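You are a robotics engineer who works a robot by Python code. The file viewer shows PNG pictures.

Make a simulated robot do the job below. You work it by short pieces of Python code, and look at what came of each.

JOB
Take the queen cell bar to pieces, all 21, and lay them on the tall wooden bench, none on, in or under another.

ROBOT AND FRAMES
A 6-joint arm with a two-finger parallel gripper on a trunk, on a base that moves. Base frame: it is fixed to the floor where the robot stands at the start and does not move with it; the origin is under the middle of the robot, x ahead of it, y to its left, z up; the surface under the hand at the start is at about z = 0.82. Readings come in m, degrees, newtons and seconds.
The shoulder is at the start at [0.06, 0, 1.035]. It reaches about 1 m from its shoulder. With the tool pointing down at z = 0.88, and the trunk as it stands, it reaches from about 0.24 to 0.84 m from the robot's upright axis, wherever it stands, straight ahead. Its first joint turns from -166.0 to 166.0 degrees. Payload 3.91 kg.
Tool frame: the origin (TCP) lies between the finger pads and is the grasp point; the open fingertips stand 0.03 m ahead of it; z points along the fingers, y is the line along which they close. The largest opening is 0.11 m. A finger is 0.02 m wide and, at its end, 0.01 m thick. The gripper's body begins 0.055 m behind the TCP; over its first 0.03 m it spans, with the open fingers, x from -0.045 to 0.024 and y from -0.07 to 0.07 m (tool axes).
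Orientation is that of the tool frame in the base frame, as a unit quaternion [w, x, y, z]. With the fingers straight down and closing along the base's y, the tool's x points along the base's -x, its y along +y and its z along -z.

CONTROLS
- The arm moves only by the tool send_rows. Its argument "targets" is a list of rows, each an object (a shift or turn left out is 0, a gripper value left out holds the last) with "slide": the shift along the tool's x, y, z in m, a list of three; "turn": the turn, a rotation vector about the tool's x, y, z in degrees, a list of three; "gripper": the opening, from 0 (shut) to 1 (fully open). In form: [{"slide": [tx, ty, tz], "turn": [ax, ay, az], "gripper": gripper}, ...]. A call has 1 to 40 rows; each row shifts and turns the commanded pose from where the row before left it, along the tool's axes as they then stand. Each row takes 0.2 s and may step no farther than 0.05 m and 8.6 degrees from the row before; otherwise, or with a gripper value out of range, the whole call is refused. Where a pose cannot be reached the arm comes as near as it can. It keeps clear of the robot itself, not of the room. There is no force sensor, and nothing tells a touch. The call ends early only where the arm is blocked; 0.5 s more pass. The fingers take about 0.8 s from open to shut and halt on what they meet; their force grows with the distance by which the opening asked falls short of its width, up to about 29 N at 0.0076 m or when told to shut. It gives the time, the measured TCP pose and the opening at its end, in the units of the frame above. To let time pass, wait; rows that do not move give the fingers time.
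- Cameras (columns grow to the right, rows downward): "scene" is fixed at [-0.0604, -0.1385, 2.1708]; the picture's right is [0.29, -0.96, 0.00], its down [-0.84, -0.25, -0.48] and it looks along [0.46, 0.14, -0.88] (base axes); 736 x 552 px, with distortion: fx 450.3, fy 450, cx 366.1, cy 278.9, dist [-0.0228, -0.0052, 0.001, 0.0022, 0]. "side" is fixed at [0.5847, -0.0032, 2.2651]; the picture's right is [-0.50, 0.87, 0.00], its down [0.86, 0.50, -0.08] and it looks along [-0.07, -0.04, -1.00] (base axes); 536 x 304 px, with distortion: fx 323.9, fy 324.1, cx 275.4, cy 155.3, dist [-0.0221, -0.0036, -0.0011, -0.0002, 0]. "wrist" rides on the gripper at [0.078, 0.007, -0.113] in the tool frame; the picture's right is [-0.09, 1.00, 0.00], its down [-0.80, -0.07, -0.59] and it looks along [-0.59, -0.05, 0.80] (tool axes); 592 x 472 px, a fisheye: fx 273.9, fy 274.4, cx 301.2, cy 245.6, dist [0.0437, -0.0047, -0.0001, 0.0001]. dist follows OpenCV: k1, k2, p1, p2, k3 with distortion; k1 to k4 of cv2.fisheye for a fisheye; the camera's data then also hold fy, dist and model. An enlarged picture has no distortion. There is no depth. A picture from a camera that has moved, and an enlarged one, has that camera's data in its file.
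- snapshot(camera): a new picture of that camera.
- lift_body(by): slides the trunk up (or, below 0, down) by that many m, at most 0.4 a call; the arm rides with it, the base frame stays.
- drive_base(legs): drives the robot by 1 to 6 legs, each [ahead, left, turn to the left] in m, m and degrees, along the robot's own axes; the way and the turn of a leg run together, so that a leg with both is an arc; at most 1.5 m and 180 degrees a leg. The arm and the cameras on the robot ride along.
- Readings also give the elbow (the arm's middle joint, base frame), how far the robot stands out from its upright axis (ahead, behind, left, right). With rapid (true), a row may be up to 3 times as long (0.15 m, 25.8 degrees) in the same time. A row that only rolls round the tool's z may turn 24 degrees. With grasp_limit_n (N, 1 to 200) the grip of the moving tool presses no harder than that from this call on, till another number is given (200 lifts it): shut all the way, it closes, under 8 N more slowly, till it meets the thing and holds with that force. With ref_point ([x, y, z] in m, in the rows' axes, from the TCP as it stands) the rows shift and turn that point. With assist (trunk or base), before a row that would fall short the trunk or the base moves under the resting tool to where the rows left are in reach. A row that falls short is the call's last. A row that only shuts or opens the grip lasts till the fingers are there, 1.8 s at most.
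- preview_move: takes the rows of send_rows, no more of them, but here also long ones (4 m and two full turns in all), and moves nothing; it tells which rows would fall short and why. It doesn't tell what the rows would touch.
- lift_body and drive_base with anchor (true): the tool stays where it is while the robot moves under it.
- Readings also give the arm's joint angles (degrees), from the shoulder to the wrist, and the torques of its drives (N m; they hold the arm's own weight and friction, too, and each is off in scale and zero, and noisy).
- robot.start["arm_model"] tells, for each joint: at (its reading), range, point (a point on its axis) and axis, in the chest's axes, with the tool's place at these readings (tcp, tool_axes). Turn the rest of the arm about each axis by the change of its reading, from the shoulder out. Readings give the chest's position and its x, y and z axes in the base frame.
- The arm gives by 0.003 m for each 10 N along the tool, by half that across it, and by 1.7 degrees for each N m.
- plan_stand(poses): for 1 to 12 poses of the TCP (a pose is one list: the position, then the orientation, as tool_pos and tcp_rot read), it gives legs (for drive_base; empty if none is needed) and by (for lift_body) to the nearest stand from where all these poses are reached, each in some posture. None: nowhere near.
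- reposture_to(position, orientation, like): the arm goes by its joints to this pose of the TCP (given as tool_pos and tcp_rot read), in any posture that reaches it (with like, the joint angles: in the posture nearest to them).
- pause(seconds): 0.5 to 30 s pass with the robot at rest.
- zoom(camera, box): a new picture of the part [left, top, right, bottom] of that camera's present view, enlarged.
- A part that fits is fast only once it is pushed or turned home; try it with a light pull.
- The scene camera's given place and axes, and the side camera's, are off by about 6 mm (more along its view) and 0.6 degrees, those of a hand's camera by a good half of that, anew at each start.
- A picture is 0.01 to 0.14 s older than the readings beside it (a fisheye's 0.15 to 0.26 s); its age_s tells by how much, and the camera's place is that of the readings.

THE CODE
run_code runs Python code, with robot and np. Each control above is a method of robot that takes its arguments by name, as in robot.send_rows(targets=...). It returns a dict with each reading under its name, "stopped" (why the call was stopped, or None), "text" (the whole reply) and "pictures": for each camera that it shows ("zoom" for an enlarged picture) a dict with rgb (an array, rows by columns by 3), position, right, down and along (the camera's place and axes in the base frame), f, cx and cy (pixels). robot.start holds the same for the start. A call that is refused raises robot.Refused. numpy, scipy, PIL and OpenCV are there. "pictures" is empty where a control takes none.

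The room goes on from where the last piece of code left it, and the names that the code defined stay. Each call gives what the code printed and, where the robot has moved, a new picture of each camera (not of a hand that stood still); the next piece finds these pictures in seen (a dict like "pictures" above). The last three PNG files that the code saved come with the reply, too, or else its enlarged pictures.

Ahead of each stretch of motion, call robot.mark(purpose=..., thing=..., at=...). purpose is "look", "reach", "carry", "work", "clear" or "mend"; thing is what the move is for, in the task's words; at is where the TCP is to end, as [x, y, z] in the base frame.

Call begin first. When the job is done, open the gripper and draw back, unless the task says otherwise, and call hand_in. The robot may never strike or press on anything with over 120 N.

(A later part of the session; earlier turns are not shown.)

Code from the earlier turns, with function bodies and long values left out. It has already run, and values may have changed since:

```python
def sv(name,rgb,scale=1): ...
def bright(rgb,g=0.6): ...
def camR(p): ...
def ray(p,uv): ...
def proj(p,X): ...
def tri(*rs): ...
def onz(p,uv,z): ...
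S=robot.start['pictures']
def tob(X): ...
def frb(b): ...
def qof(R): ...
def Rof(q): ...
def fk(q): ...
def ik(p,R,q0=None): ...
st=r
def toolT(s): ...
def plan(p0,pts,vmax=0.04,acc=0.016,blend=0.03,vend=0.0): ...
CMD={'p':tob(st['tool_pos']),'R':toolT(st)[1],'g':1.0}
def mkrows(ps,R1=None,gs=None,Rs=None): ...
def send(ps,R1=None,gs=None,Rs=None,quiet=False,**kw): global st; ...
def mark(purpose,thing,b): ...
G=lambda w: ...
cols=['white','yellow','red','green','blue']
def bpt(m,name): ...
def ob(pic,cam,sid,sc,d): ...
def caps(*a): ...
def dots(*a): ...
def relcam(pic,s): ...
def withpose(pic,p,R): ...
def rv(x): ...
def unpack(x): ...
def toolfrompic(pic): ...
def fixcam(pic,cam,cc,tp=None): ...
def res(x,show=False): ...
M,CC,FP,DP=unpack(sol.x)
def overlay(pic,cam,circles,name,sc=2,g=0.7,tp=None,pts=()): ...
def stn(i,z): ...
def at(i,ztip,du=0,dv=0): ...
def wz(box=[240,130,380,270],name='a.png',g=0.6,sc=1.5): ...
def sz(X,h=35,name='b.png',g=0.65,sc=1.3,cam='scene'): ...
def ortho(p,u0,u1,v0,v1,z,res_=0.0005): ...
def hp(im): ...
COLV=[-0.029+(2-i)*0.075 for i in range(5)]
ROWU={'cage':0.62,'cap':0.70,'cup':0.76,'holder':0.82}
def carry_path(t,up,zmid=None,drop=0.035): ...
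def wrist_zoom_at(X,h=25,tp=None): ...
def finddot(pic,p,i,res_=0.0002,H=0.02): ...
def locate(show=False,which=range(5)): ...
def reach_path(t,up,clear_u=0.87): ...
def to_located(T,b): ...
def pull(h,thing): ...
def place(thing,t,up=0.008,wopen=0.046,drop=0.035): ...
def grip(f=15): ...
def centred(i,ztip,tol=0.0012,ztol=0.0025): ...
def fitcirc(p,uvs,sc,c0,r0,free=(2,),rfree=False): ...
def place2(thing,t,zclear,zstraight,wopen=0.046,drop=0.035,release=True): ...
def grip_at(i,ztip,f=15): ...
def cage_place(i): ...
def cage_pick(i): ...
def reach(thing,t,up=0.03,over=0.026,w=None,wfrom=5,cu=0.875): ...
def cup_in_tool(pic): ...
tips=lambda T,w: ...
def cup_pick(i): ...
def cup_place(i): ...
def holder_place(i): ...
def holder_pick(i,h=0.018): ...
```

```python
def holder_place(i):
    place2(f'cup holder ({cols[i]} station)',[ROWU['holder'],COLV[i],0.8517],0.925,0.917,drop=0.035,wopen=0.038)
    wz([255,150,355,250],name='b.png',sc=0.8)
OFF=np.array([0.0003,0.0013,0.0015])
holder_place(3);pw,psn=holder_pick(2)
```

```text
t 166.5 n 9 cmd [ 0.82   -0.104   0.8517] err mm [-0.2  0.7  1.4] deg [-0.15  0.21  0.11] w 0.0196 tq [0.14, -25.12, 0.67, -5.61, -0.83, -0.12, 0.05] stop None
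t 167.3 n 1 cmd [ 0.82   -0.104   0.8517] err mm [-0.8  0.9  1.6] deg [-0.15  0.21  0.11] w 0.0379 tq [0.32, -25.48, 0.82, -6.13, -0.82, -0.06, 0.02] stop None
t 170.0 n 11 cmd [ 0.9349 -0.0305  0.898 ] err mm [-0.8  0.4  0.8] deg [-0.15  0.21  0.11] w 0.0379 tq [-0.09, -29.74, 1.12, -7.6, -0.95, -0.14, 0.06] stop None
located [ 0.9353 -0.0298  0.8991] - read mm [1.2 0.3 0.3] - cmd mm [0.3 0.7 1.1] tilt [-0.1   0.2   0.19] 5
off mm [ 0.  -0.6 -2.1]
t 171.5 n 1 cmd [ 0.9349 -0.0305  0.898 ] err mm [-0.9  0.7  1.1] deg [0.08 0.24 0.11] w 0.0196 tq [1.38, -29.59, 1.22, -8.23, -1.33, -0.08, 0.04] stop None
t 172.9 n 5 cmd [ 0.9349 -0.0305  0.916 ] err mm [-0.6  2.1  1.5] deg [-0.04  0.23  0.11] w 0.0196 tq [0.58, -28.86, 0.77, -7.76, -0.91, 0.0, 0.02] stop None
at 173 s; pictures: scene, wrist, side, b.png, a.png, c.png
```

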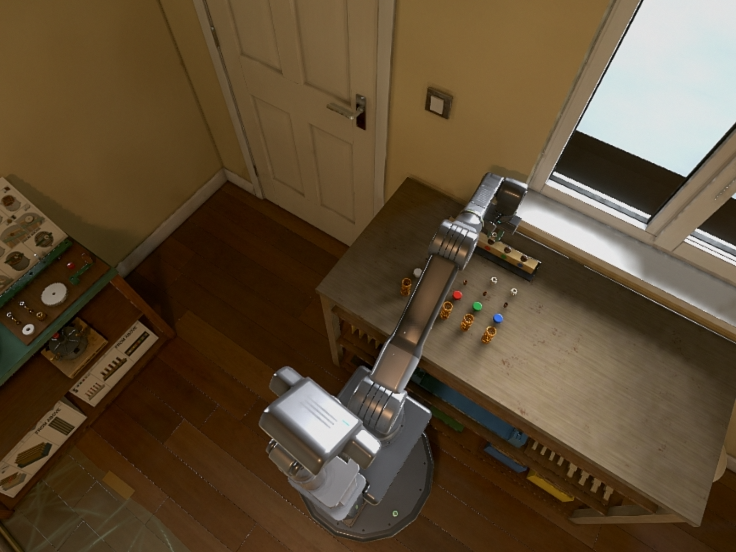

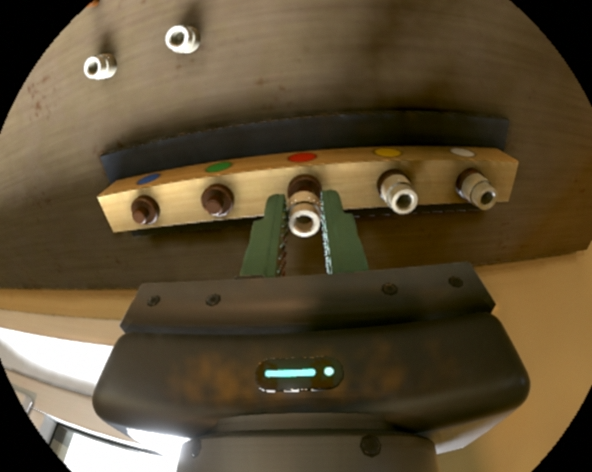

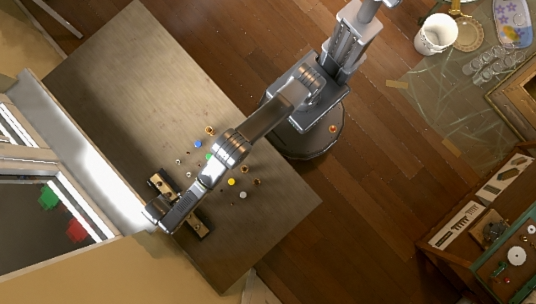

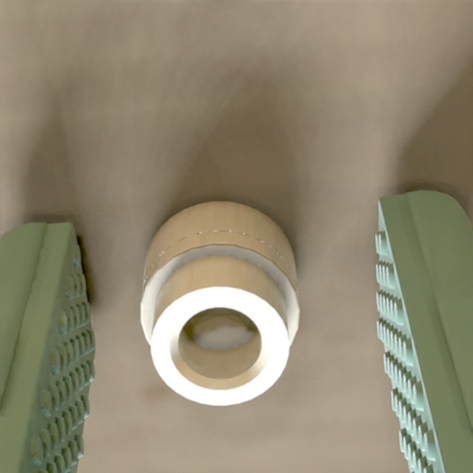

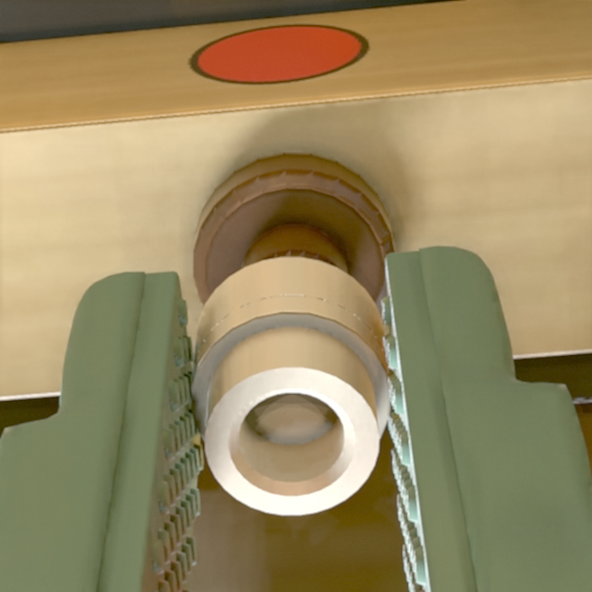

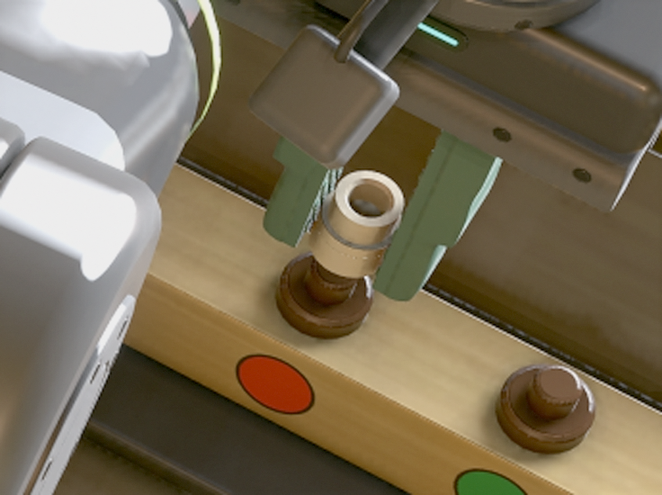

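```python
holder_place(2);pw,psn=holder_pick(1)
```

```text
t 174.9 n 9 cmd [ 0.82   -0.029   0.8517] err mm [-0.1  2.3  1. ] deg [-0.04  0.23  0.11] w 0.0196 tq [0.56, -25.31, 1.1, -5.75, -0.83, -0.09, -0.02] stop None
t 175.7 n 1 cmd [ 0.82   -0.029   0.8517] err mm [0.2 2.7 1.3] deg [-0.05  0.34  0.11] w 0.0379 tq [0.4, -24.95, 1.16, -6.2, -0.8, -0.01, 0.01] stop None
t 178.1 n 10 cmd [0.9347 0.0314 0.898 ] err mm [-0.3  0.9 -0.2] deg [-0.05  0.34  0.11] w 0.0379 tq [-0.13, -29.97, 0.82, -7.54, -0.95, -0.12, 0.04] stop None
located [0.9346 0.032  0.8998] - read mm [ 0.2 -0.3  2. ] - cmd mm [-0.1  0.6  1.8] tilt [-0.03  0.34  0.2 ] 5
off mm [-0.4 -0.7 -1.4]
t 179.6 n 1 cmd [0.9347 0.0314 0.898 ] err mm [-0.8  0.9  0.2] deg [-0.21 -0.15 -0.01] w 0.0196 tq [2.23, -29.58, 0.74, -7.15, -1.42, 0.36, 0.04] stop None
t 181.7 n 5 cmd [0.9347 0.0314 0.916 ] err mm [1.  0.2 1.2] deg [-0.34 -0.05 -0.01] w 0.0196 tq [0.4, -29.33, 1.05, -8.54, -0.9, 0.0, -0.01] stop None
at 182 s; pictures: scene, wrist, side, b.png, a.png, c.png
```

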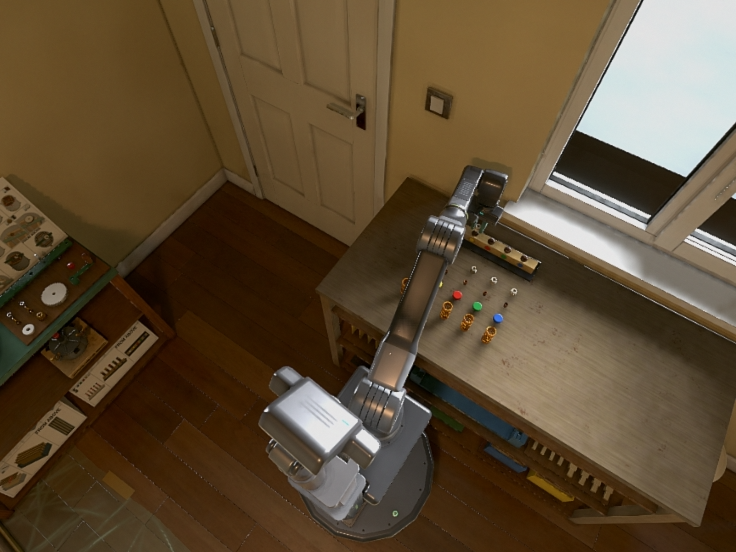

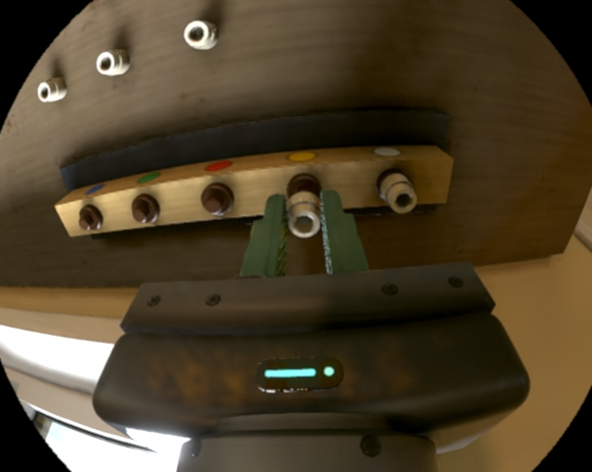

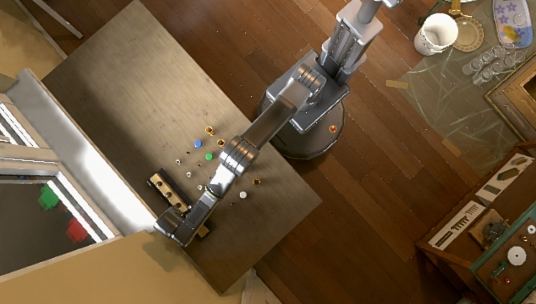

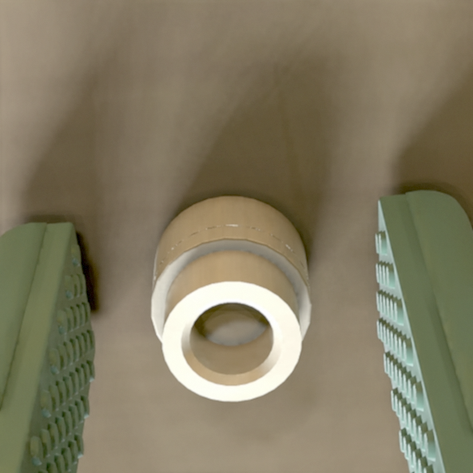

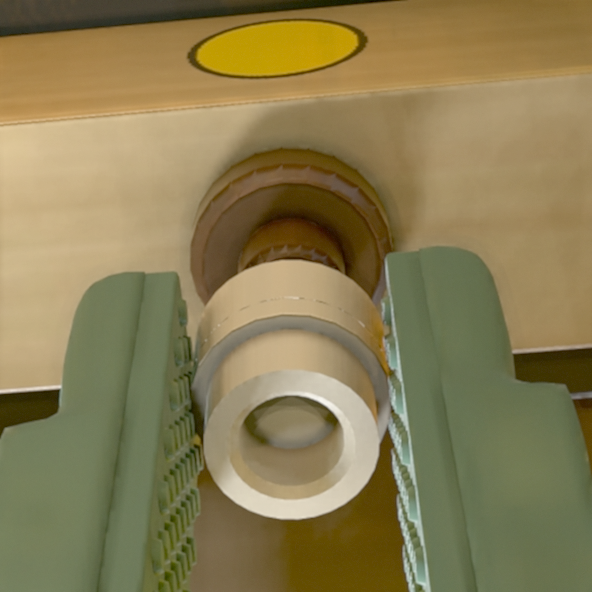

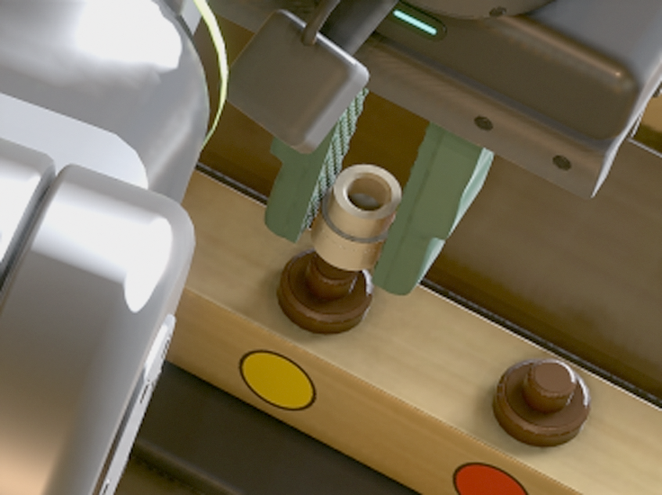

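```python
OFF=np.array([0.0003,0.0008,0.0012])
holder_place(1);pw,psn=holder_pick(0)
```

```text
t 183.8 n 9 cmd [0.82   0.046  0.8517] err mm [0.3 1.7 1.4] deg [-0.34 -0.05 -0.01] w 0.0196 tq [0.58, -25.04, 0.84, -6.43, -0.8, -0.08, -0.04] stop None
t 184.5 n 1 cmd [0.82   0.046  0.8517] err mm [0.5 1.4 1.5] deg [-0.26  0.19  0.11] w 0.0378 tq [0.11, -25.47, 1.04, -6.2, -0.78, -0.01, -0.01] stop None
t 186.9 n 10 cmd [0.9344 0.0937 0.8983] err mm [-0.4  3.   0.2] deg [-0.36  0.06 -0.01] w 0.0378 tq [0.19, -30.62, 0.54, -7.64, -0.94, -0.13, 0.02] stop None
located [0.934  0.0955 0.9015] - read mm [ 0.  -1.2  3. ] - cmd mm [-0.4  1.8  3.2] tilt [-0.38  0.06  0.23] 5
off mm [-0.7  1.   0.3]
t 188.2 n 1 cmd [0.9344 0.0937 0.8983] err mm [-1.   1.3  1.4] deg [-0.24  0.08  0.11] w 0.02 tq [0.61, -30.21, 1.07, -8.38, -0.86, -0.24, 0.03] stop None
t 189.5 n 5 cmd [0.9344 0.0937 0.9163] err mm [-1.1 -0.1  1.6] deg [-0.23 -0.04  0.11] w 0.02 tq [0.48, -29.55, 0.79, -8.2, -0.89, 0.03, -0.01] stop None
at 190 s; pictures: scene, wrist, side, b.png, a.png, c.png
```

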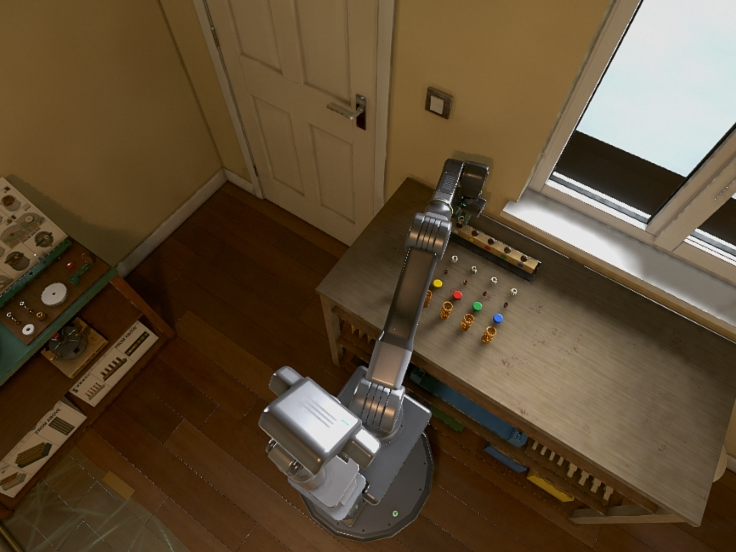

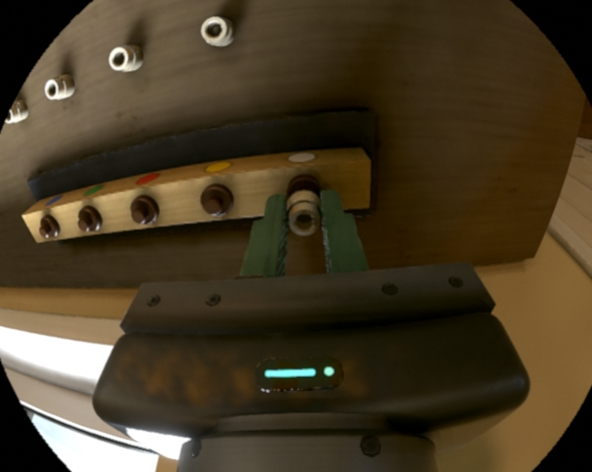

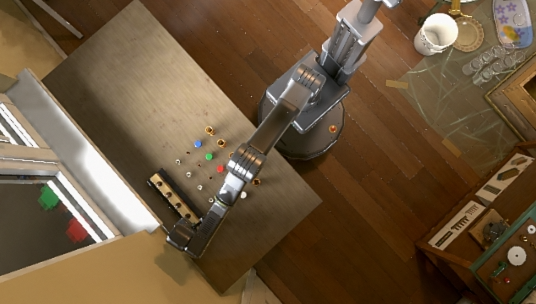

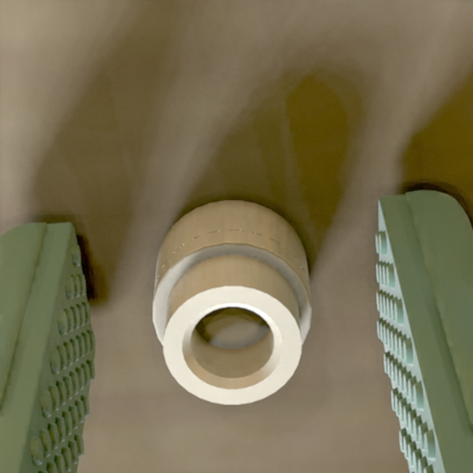

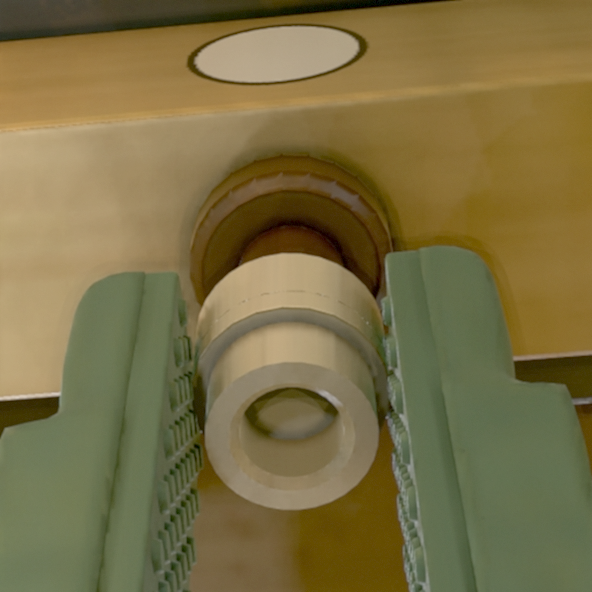

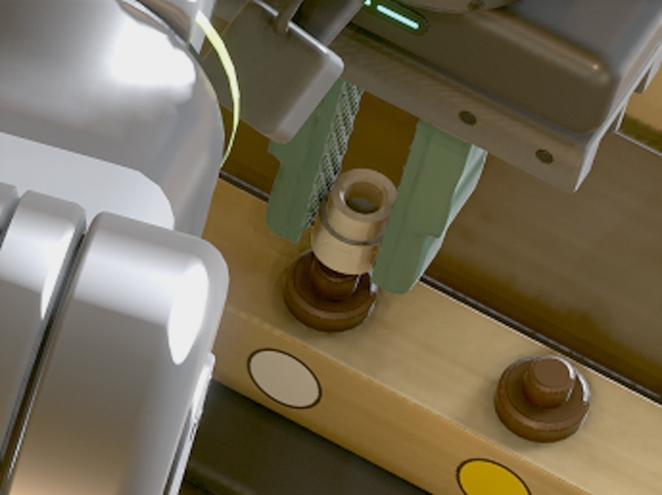

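```python
holder_place(0)
t=np.array([0.62,0.25,1.08]);mark('clear','queen cell bar pieces',t)
ps=plan(CMD['p'],[CMD['p']+[0,0,0.12],t],blend=0.08)
send(ps,gs=[None]*3+[1.0]*(len(ps)-3))
pa=robot.zoom(camera='scene',box=[385,200,565,360])['pictures']['zoom'];sv('a.png',bright(pa['rgb'],0.7),1.8)
pb=robot.zoom(camera='side',box=[135,115,285,250])['pictures']['zoom'];sv('b.png',bright(pb['rgb'],0.7),2.5)
pc=robot.zoom(camera='scene',box=[415,210,545,320])['pictures']['zoom'];sv('c.png',bright(pc['rgb'],0.65),1.8)
```

```text
t 191.5 n 9 cmd [0.82   0.121  0.8517] err mm [0.1 0.4 1.1] deg [-0.23 -0.04  0.11] w 0.02 tq [0.23, -23.39, 1.07, -5.06, -0.67, -0.15, 0.01] stop None
t 192.1 n 1 cmd [0.82   0.121  0.8517] err mm [-0.1  0.5  0.3] deg [-0.23 -0.04  0.11] w 0.0379 tq [-0.1, -26.33, 0.96, -6.02, -0.88, 0.01, 0.06] stop None
t 195.2 n 13 cmd [0.62 0.25 1.08] err mm [ 0.2  0.8 -0.5] deg [-0.    0.    0.11] w 0.1098 tq [0.86, -16.56, 0.69, -7.89, -0.85, 0.02, -0.04] stop None
at 195 s; pictures: scene, wrist, side, a.png, b.png, c.png
```

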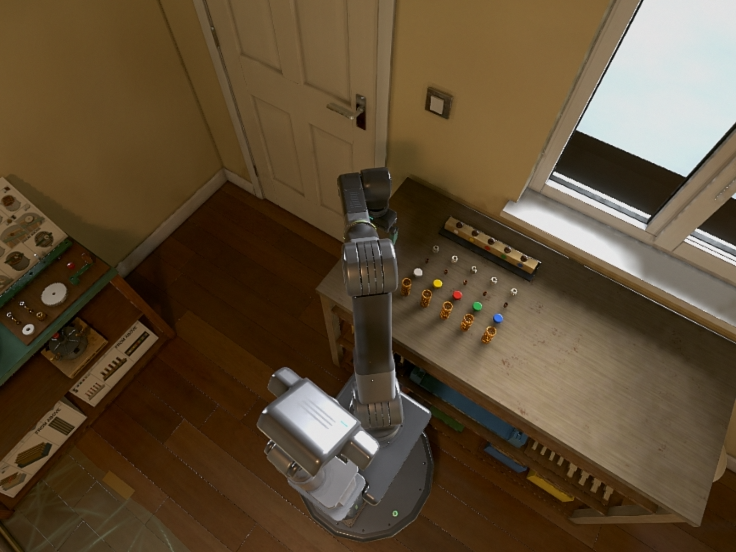

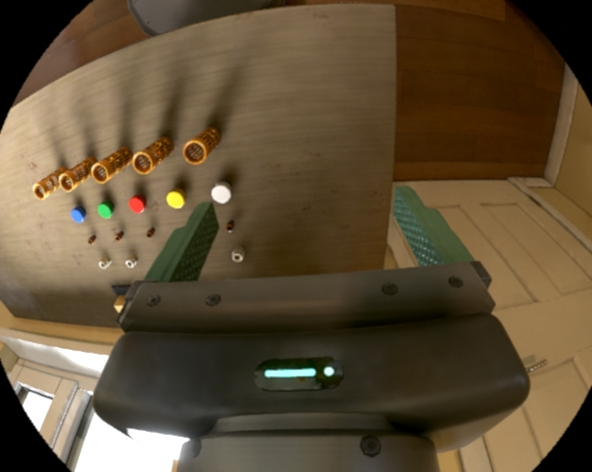

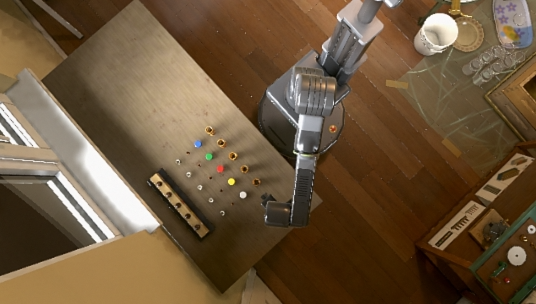

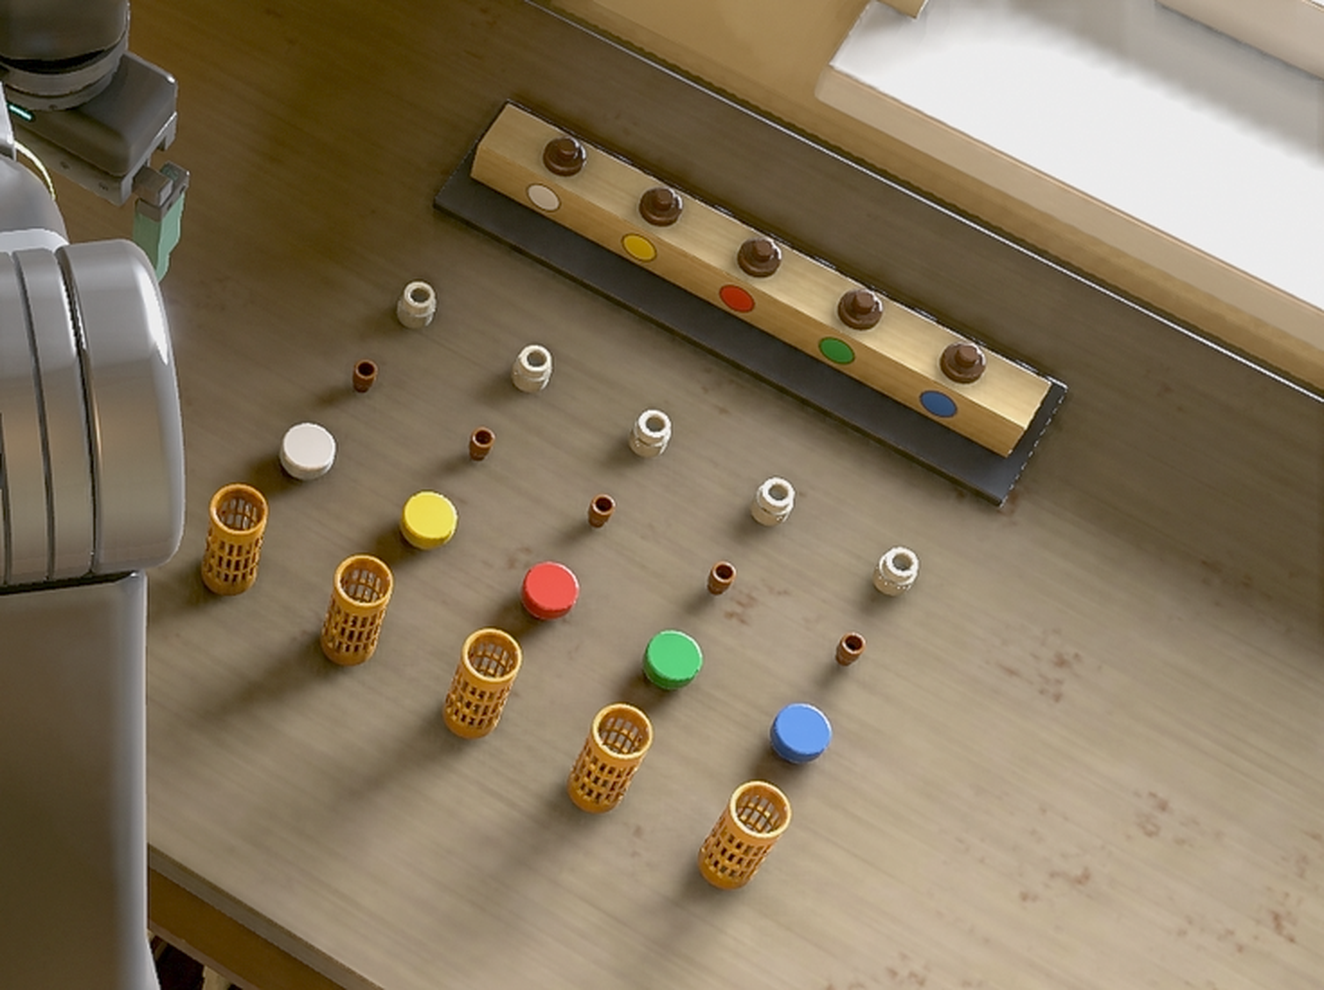

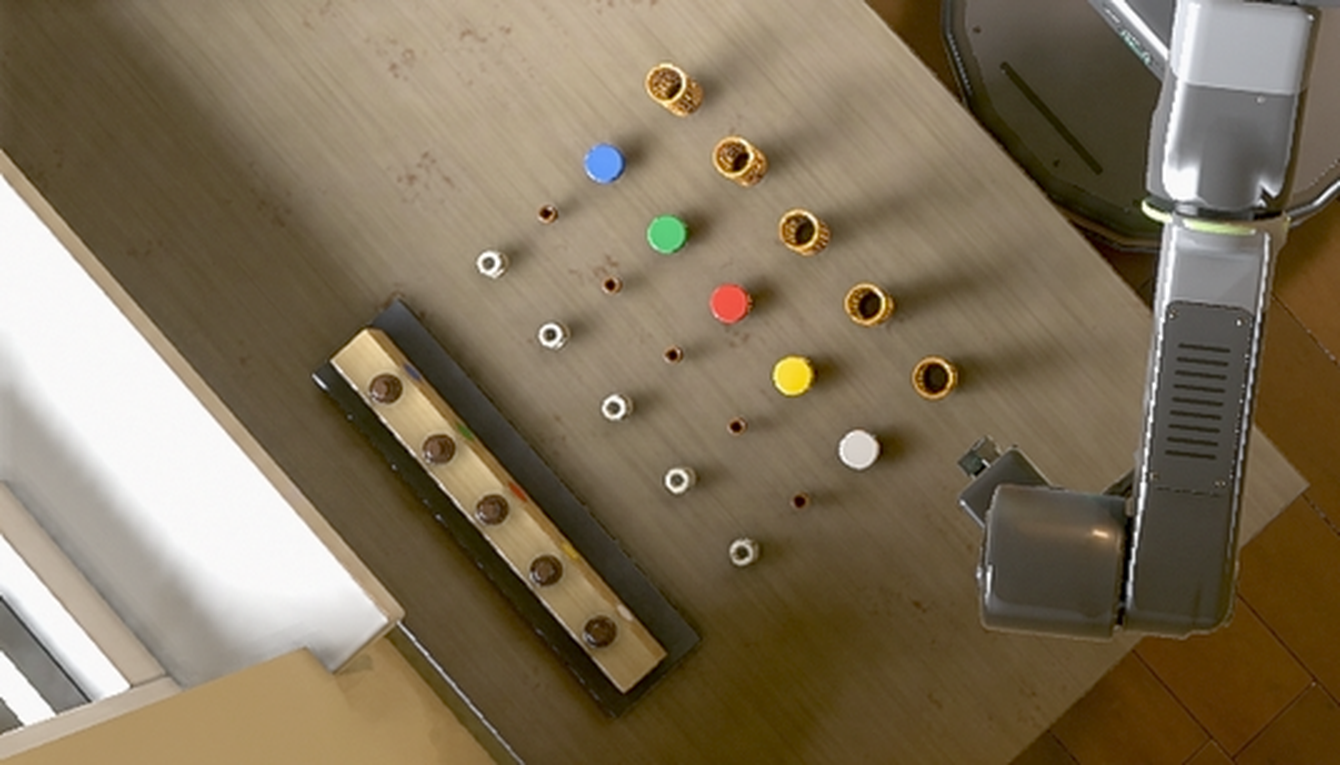

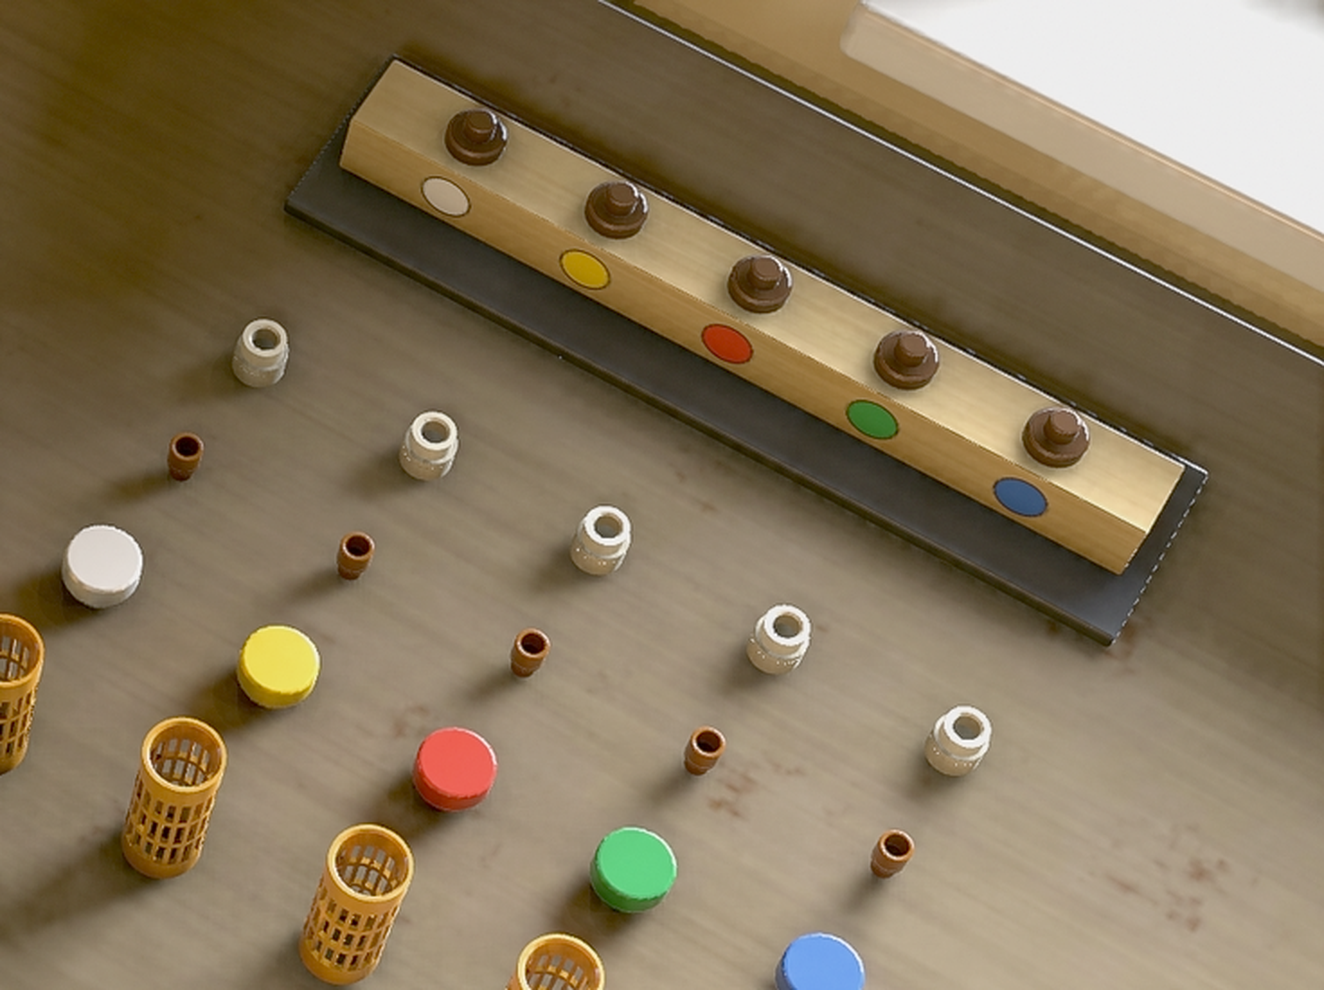

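```python
qa=robot.zoom(camera='scene',box=[0,160,260,552])['pictures']['zoom'];sv('a.png',bright(qa['rgb'],0.6),1.5)
qb=robot.zoom(camera='side',box=[380,0,536,304])['pictures']['zoom'];sv('b.png',bright(qb['rgb'],0.6),2.5)
qc=robot.zoom(camera='side',box=[0,0,160,110])['pictures']['zoom'];sv('c.png',bright(qc['rgb'],0.6),1.5)
Ss=fixcam(S['scene'],'scene',CC);Sd=fixcam(S['side'],'side',CC)
print('green corner',tri(ray(Ss,(118,268)),ray(Sd,(467,268))))
print('brown corner',tri(ray(Ss,(174,335)),ray(Sd,(415,243))))
```

```text
green corner (array([0.4853, 1.0068, 0.6889]), [0.0039, 0.0039])
brown corner (array([0.4726, 1.0451, 0.006 ]), [0.0018, 0.0018])
at 195 s; pictures: a.png, b.png, c.png
```

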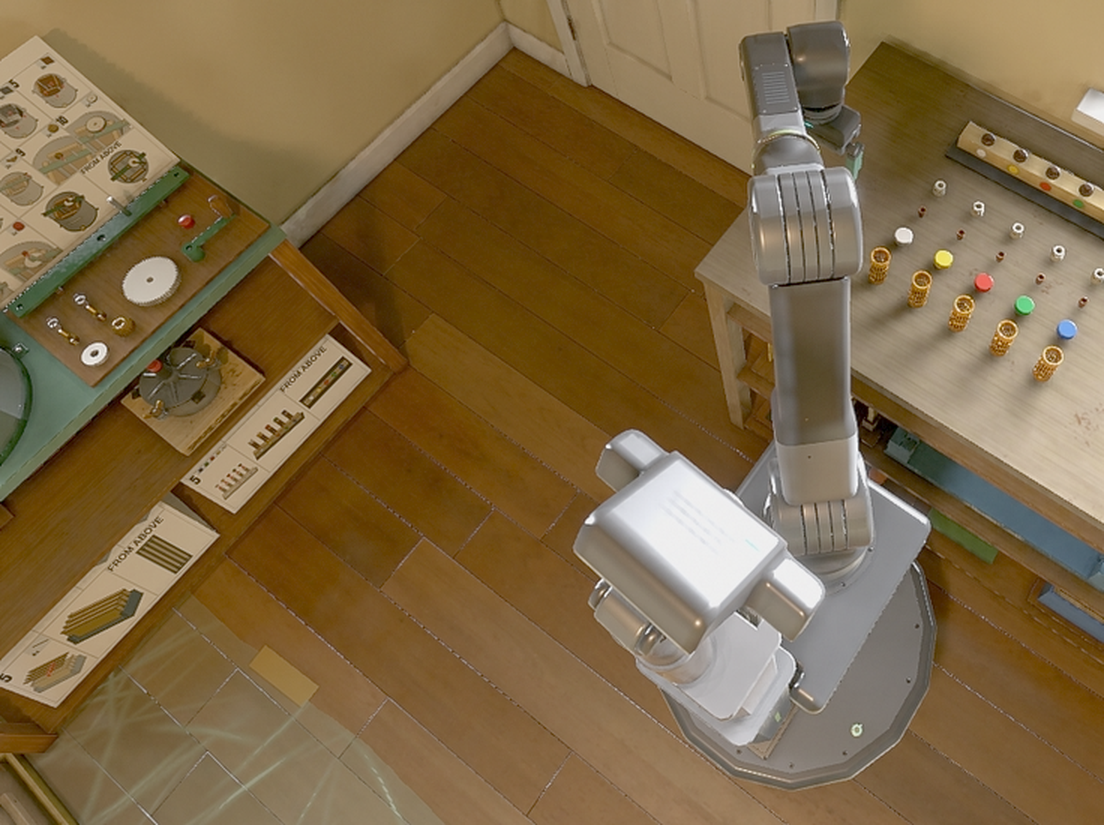

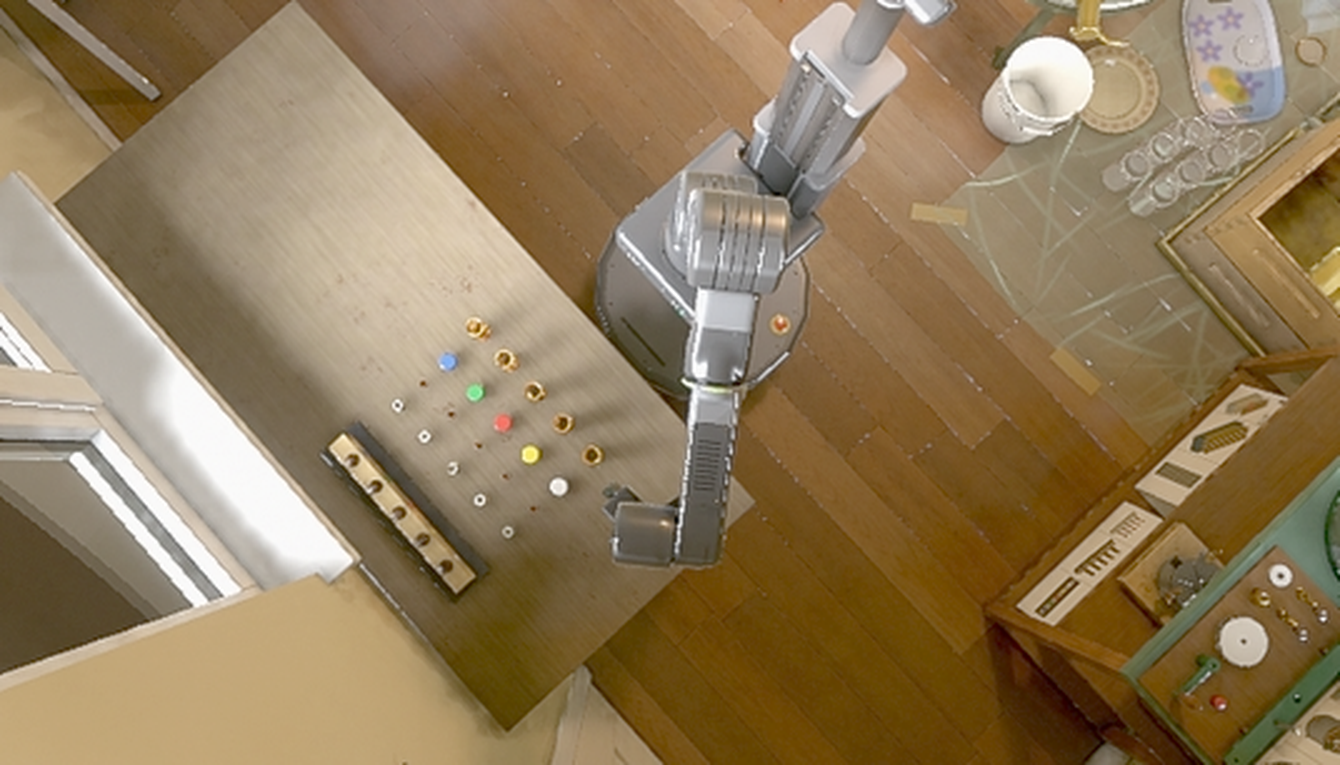

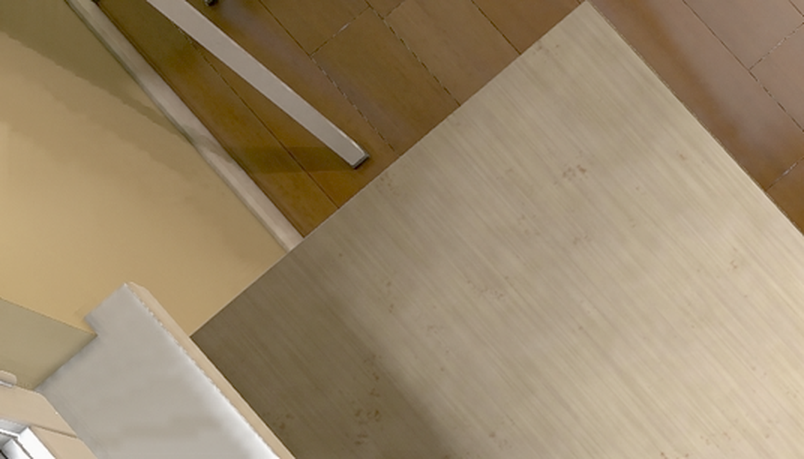

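Request:
hand_in()

```text
Handed in.
```

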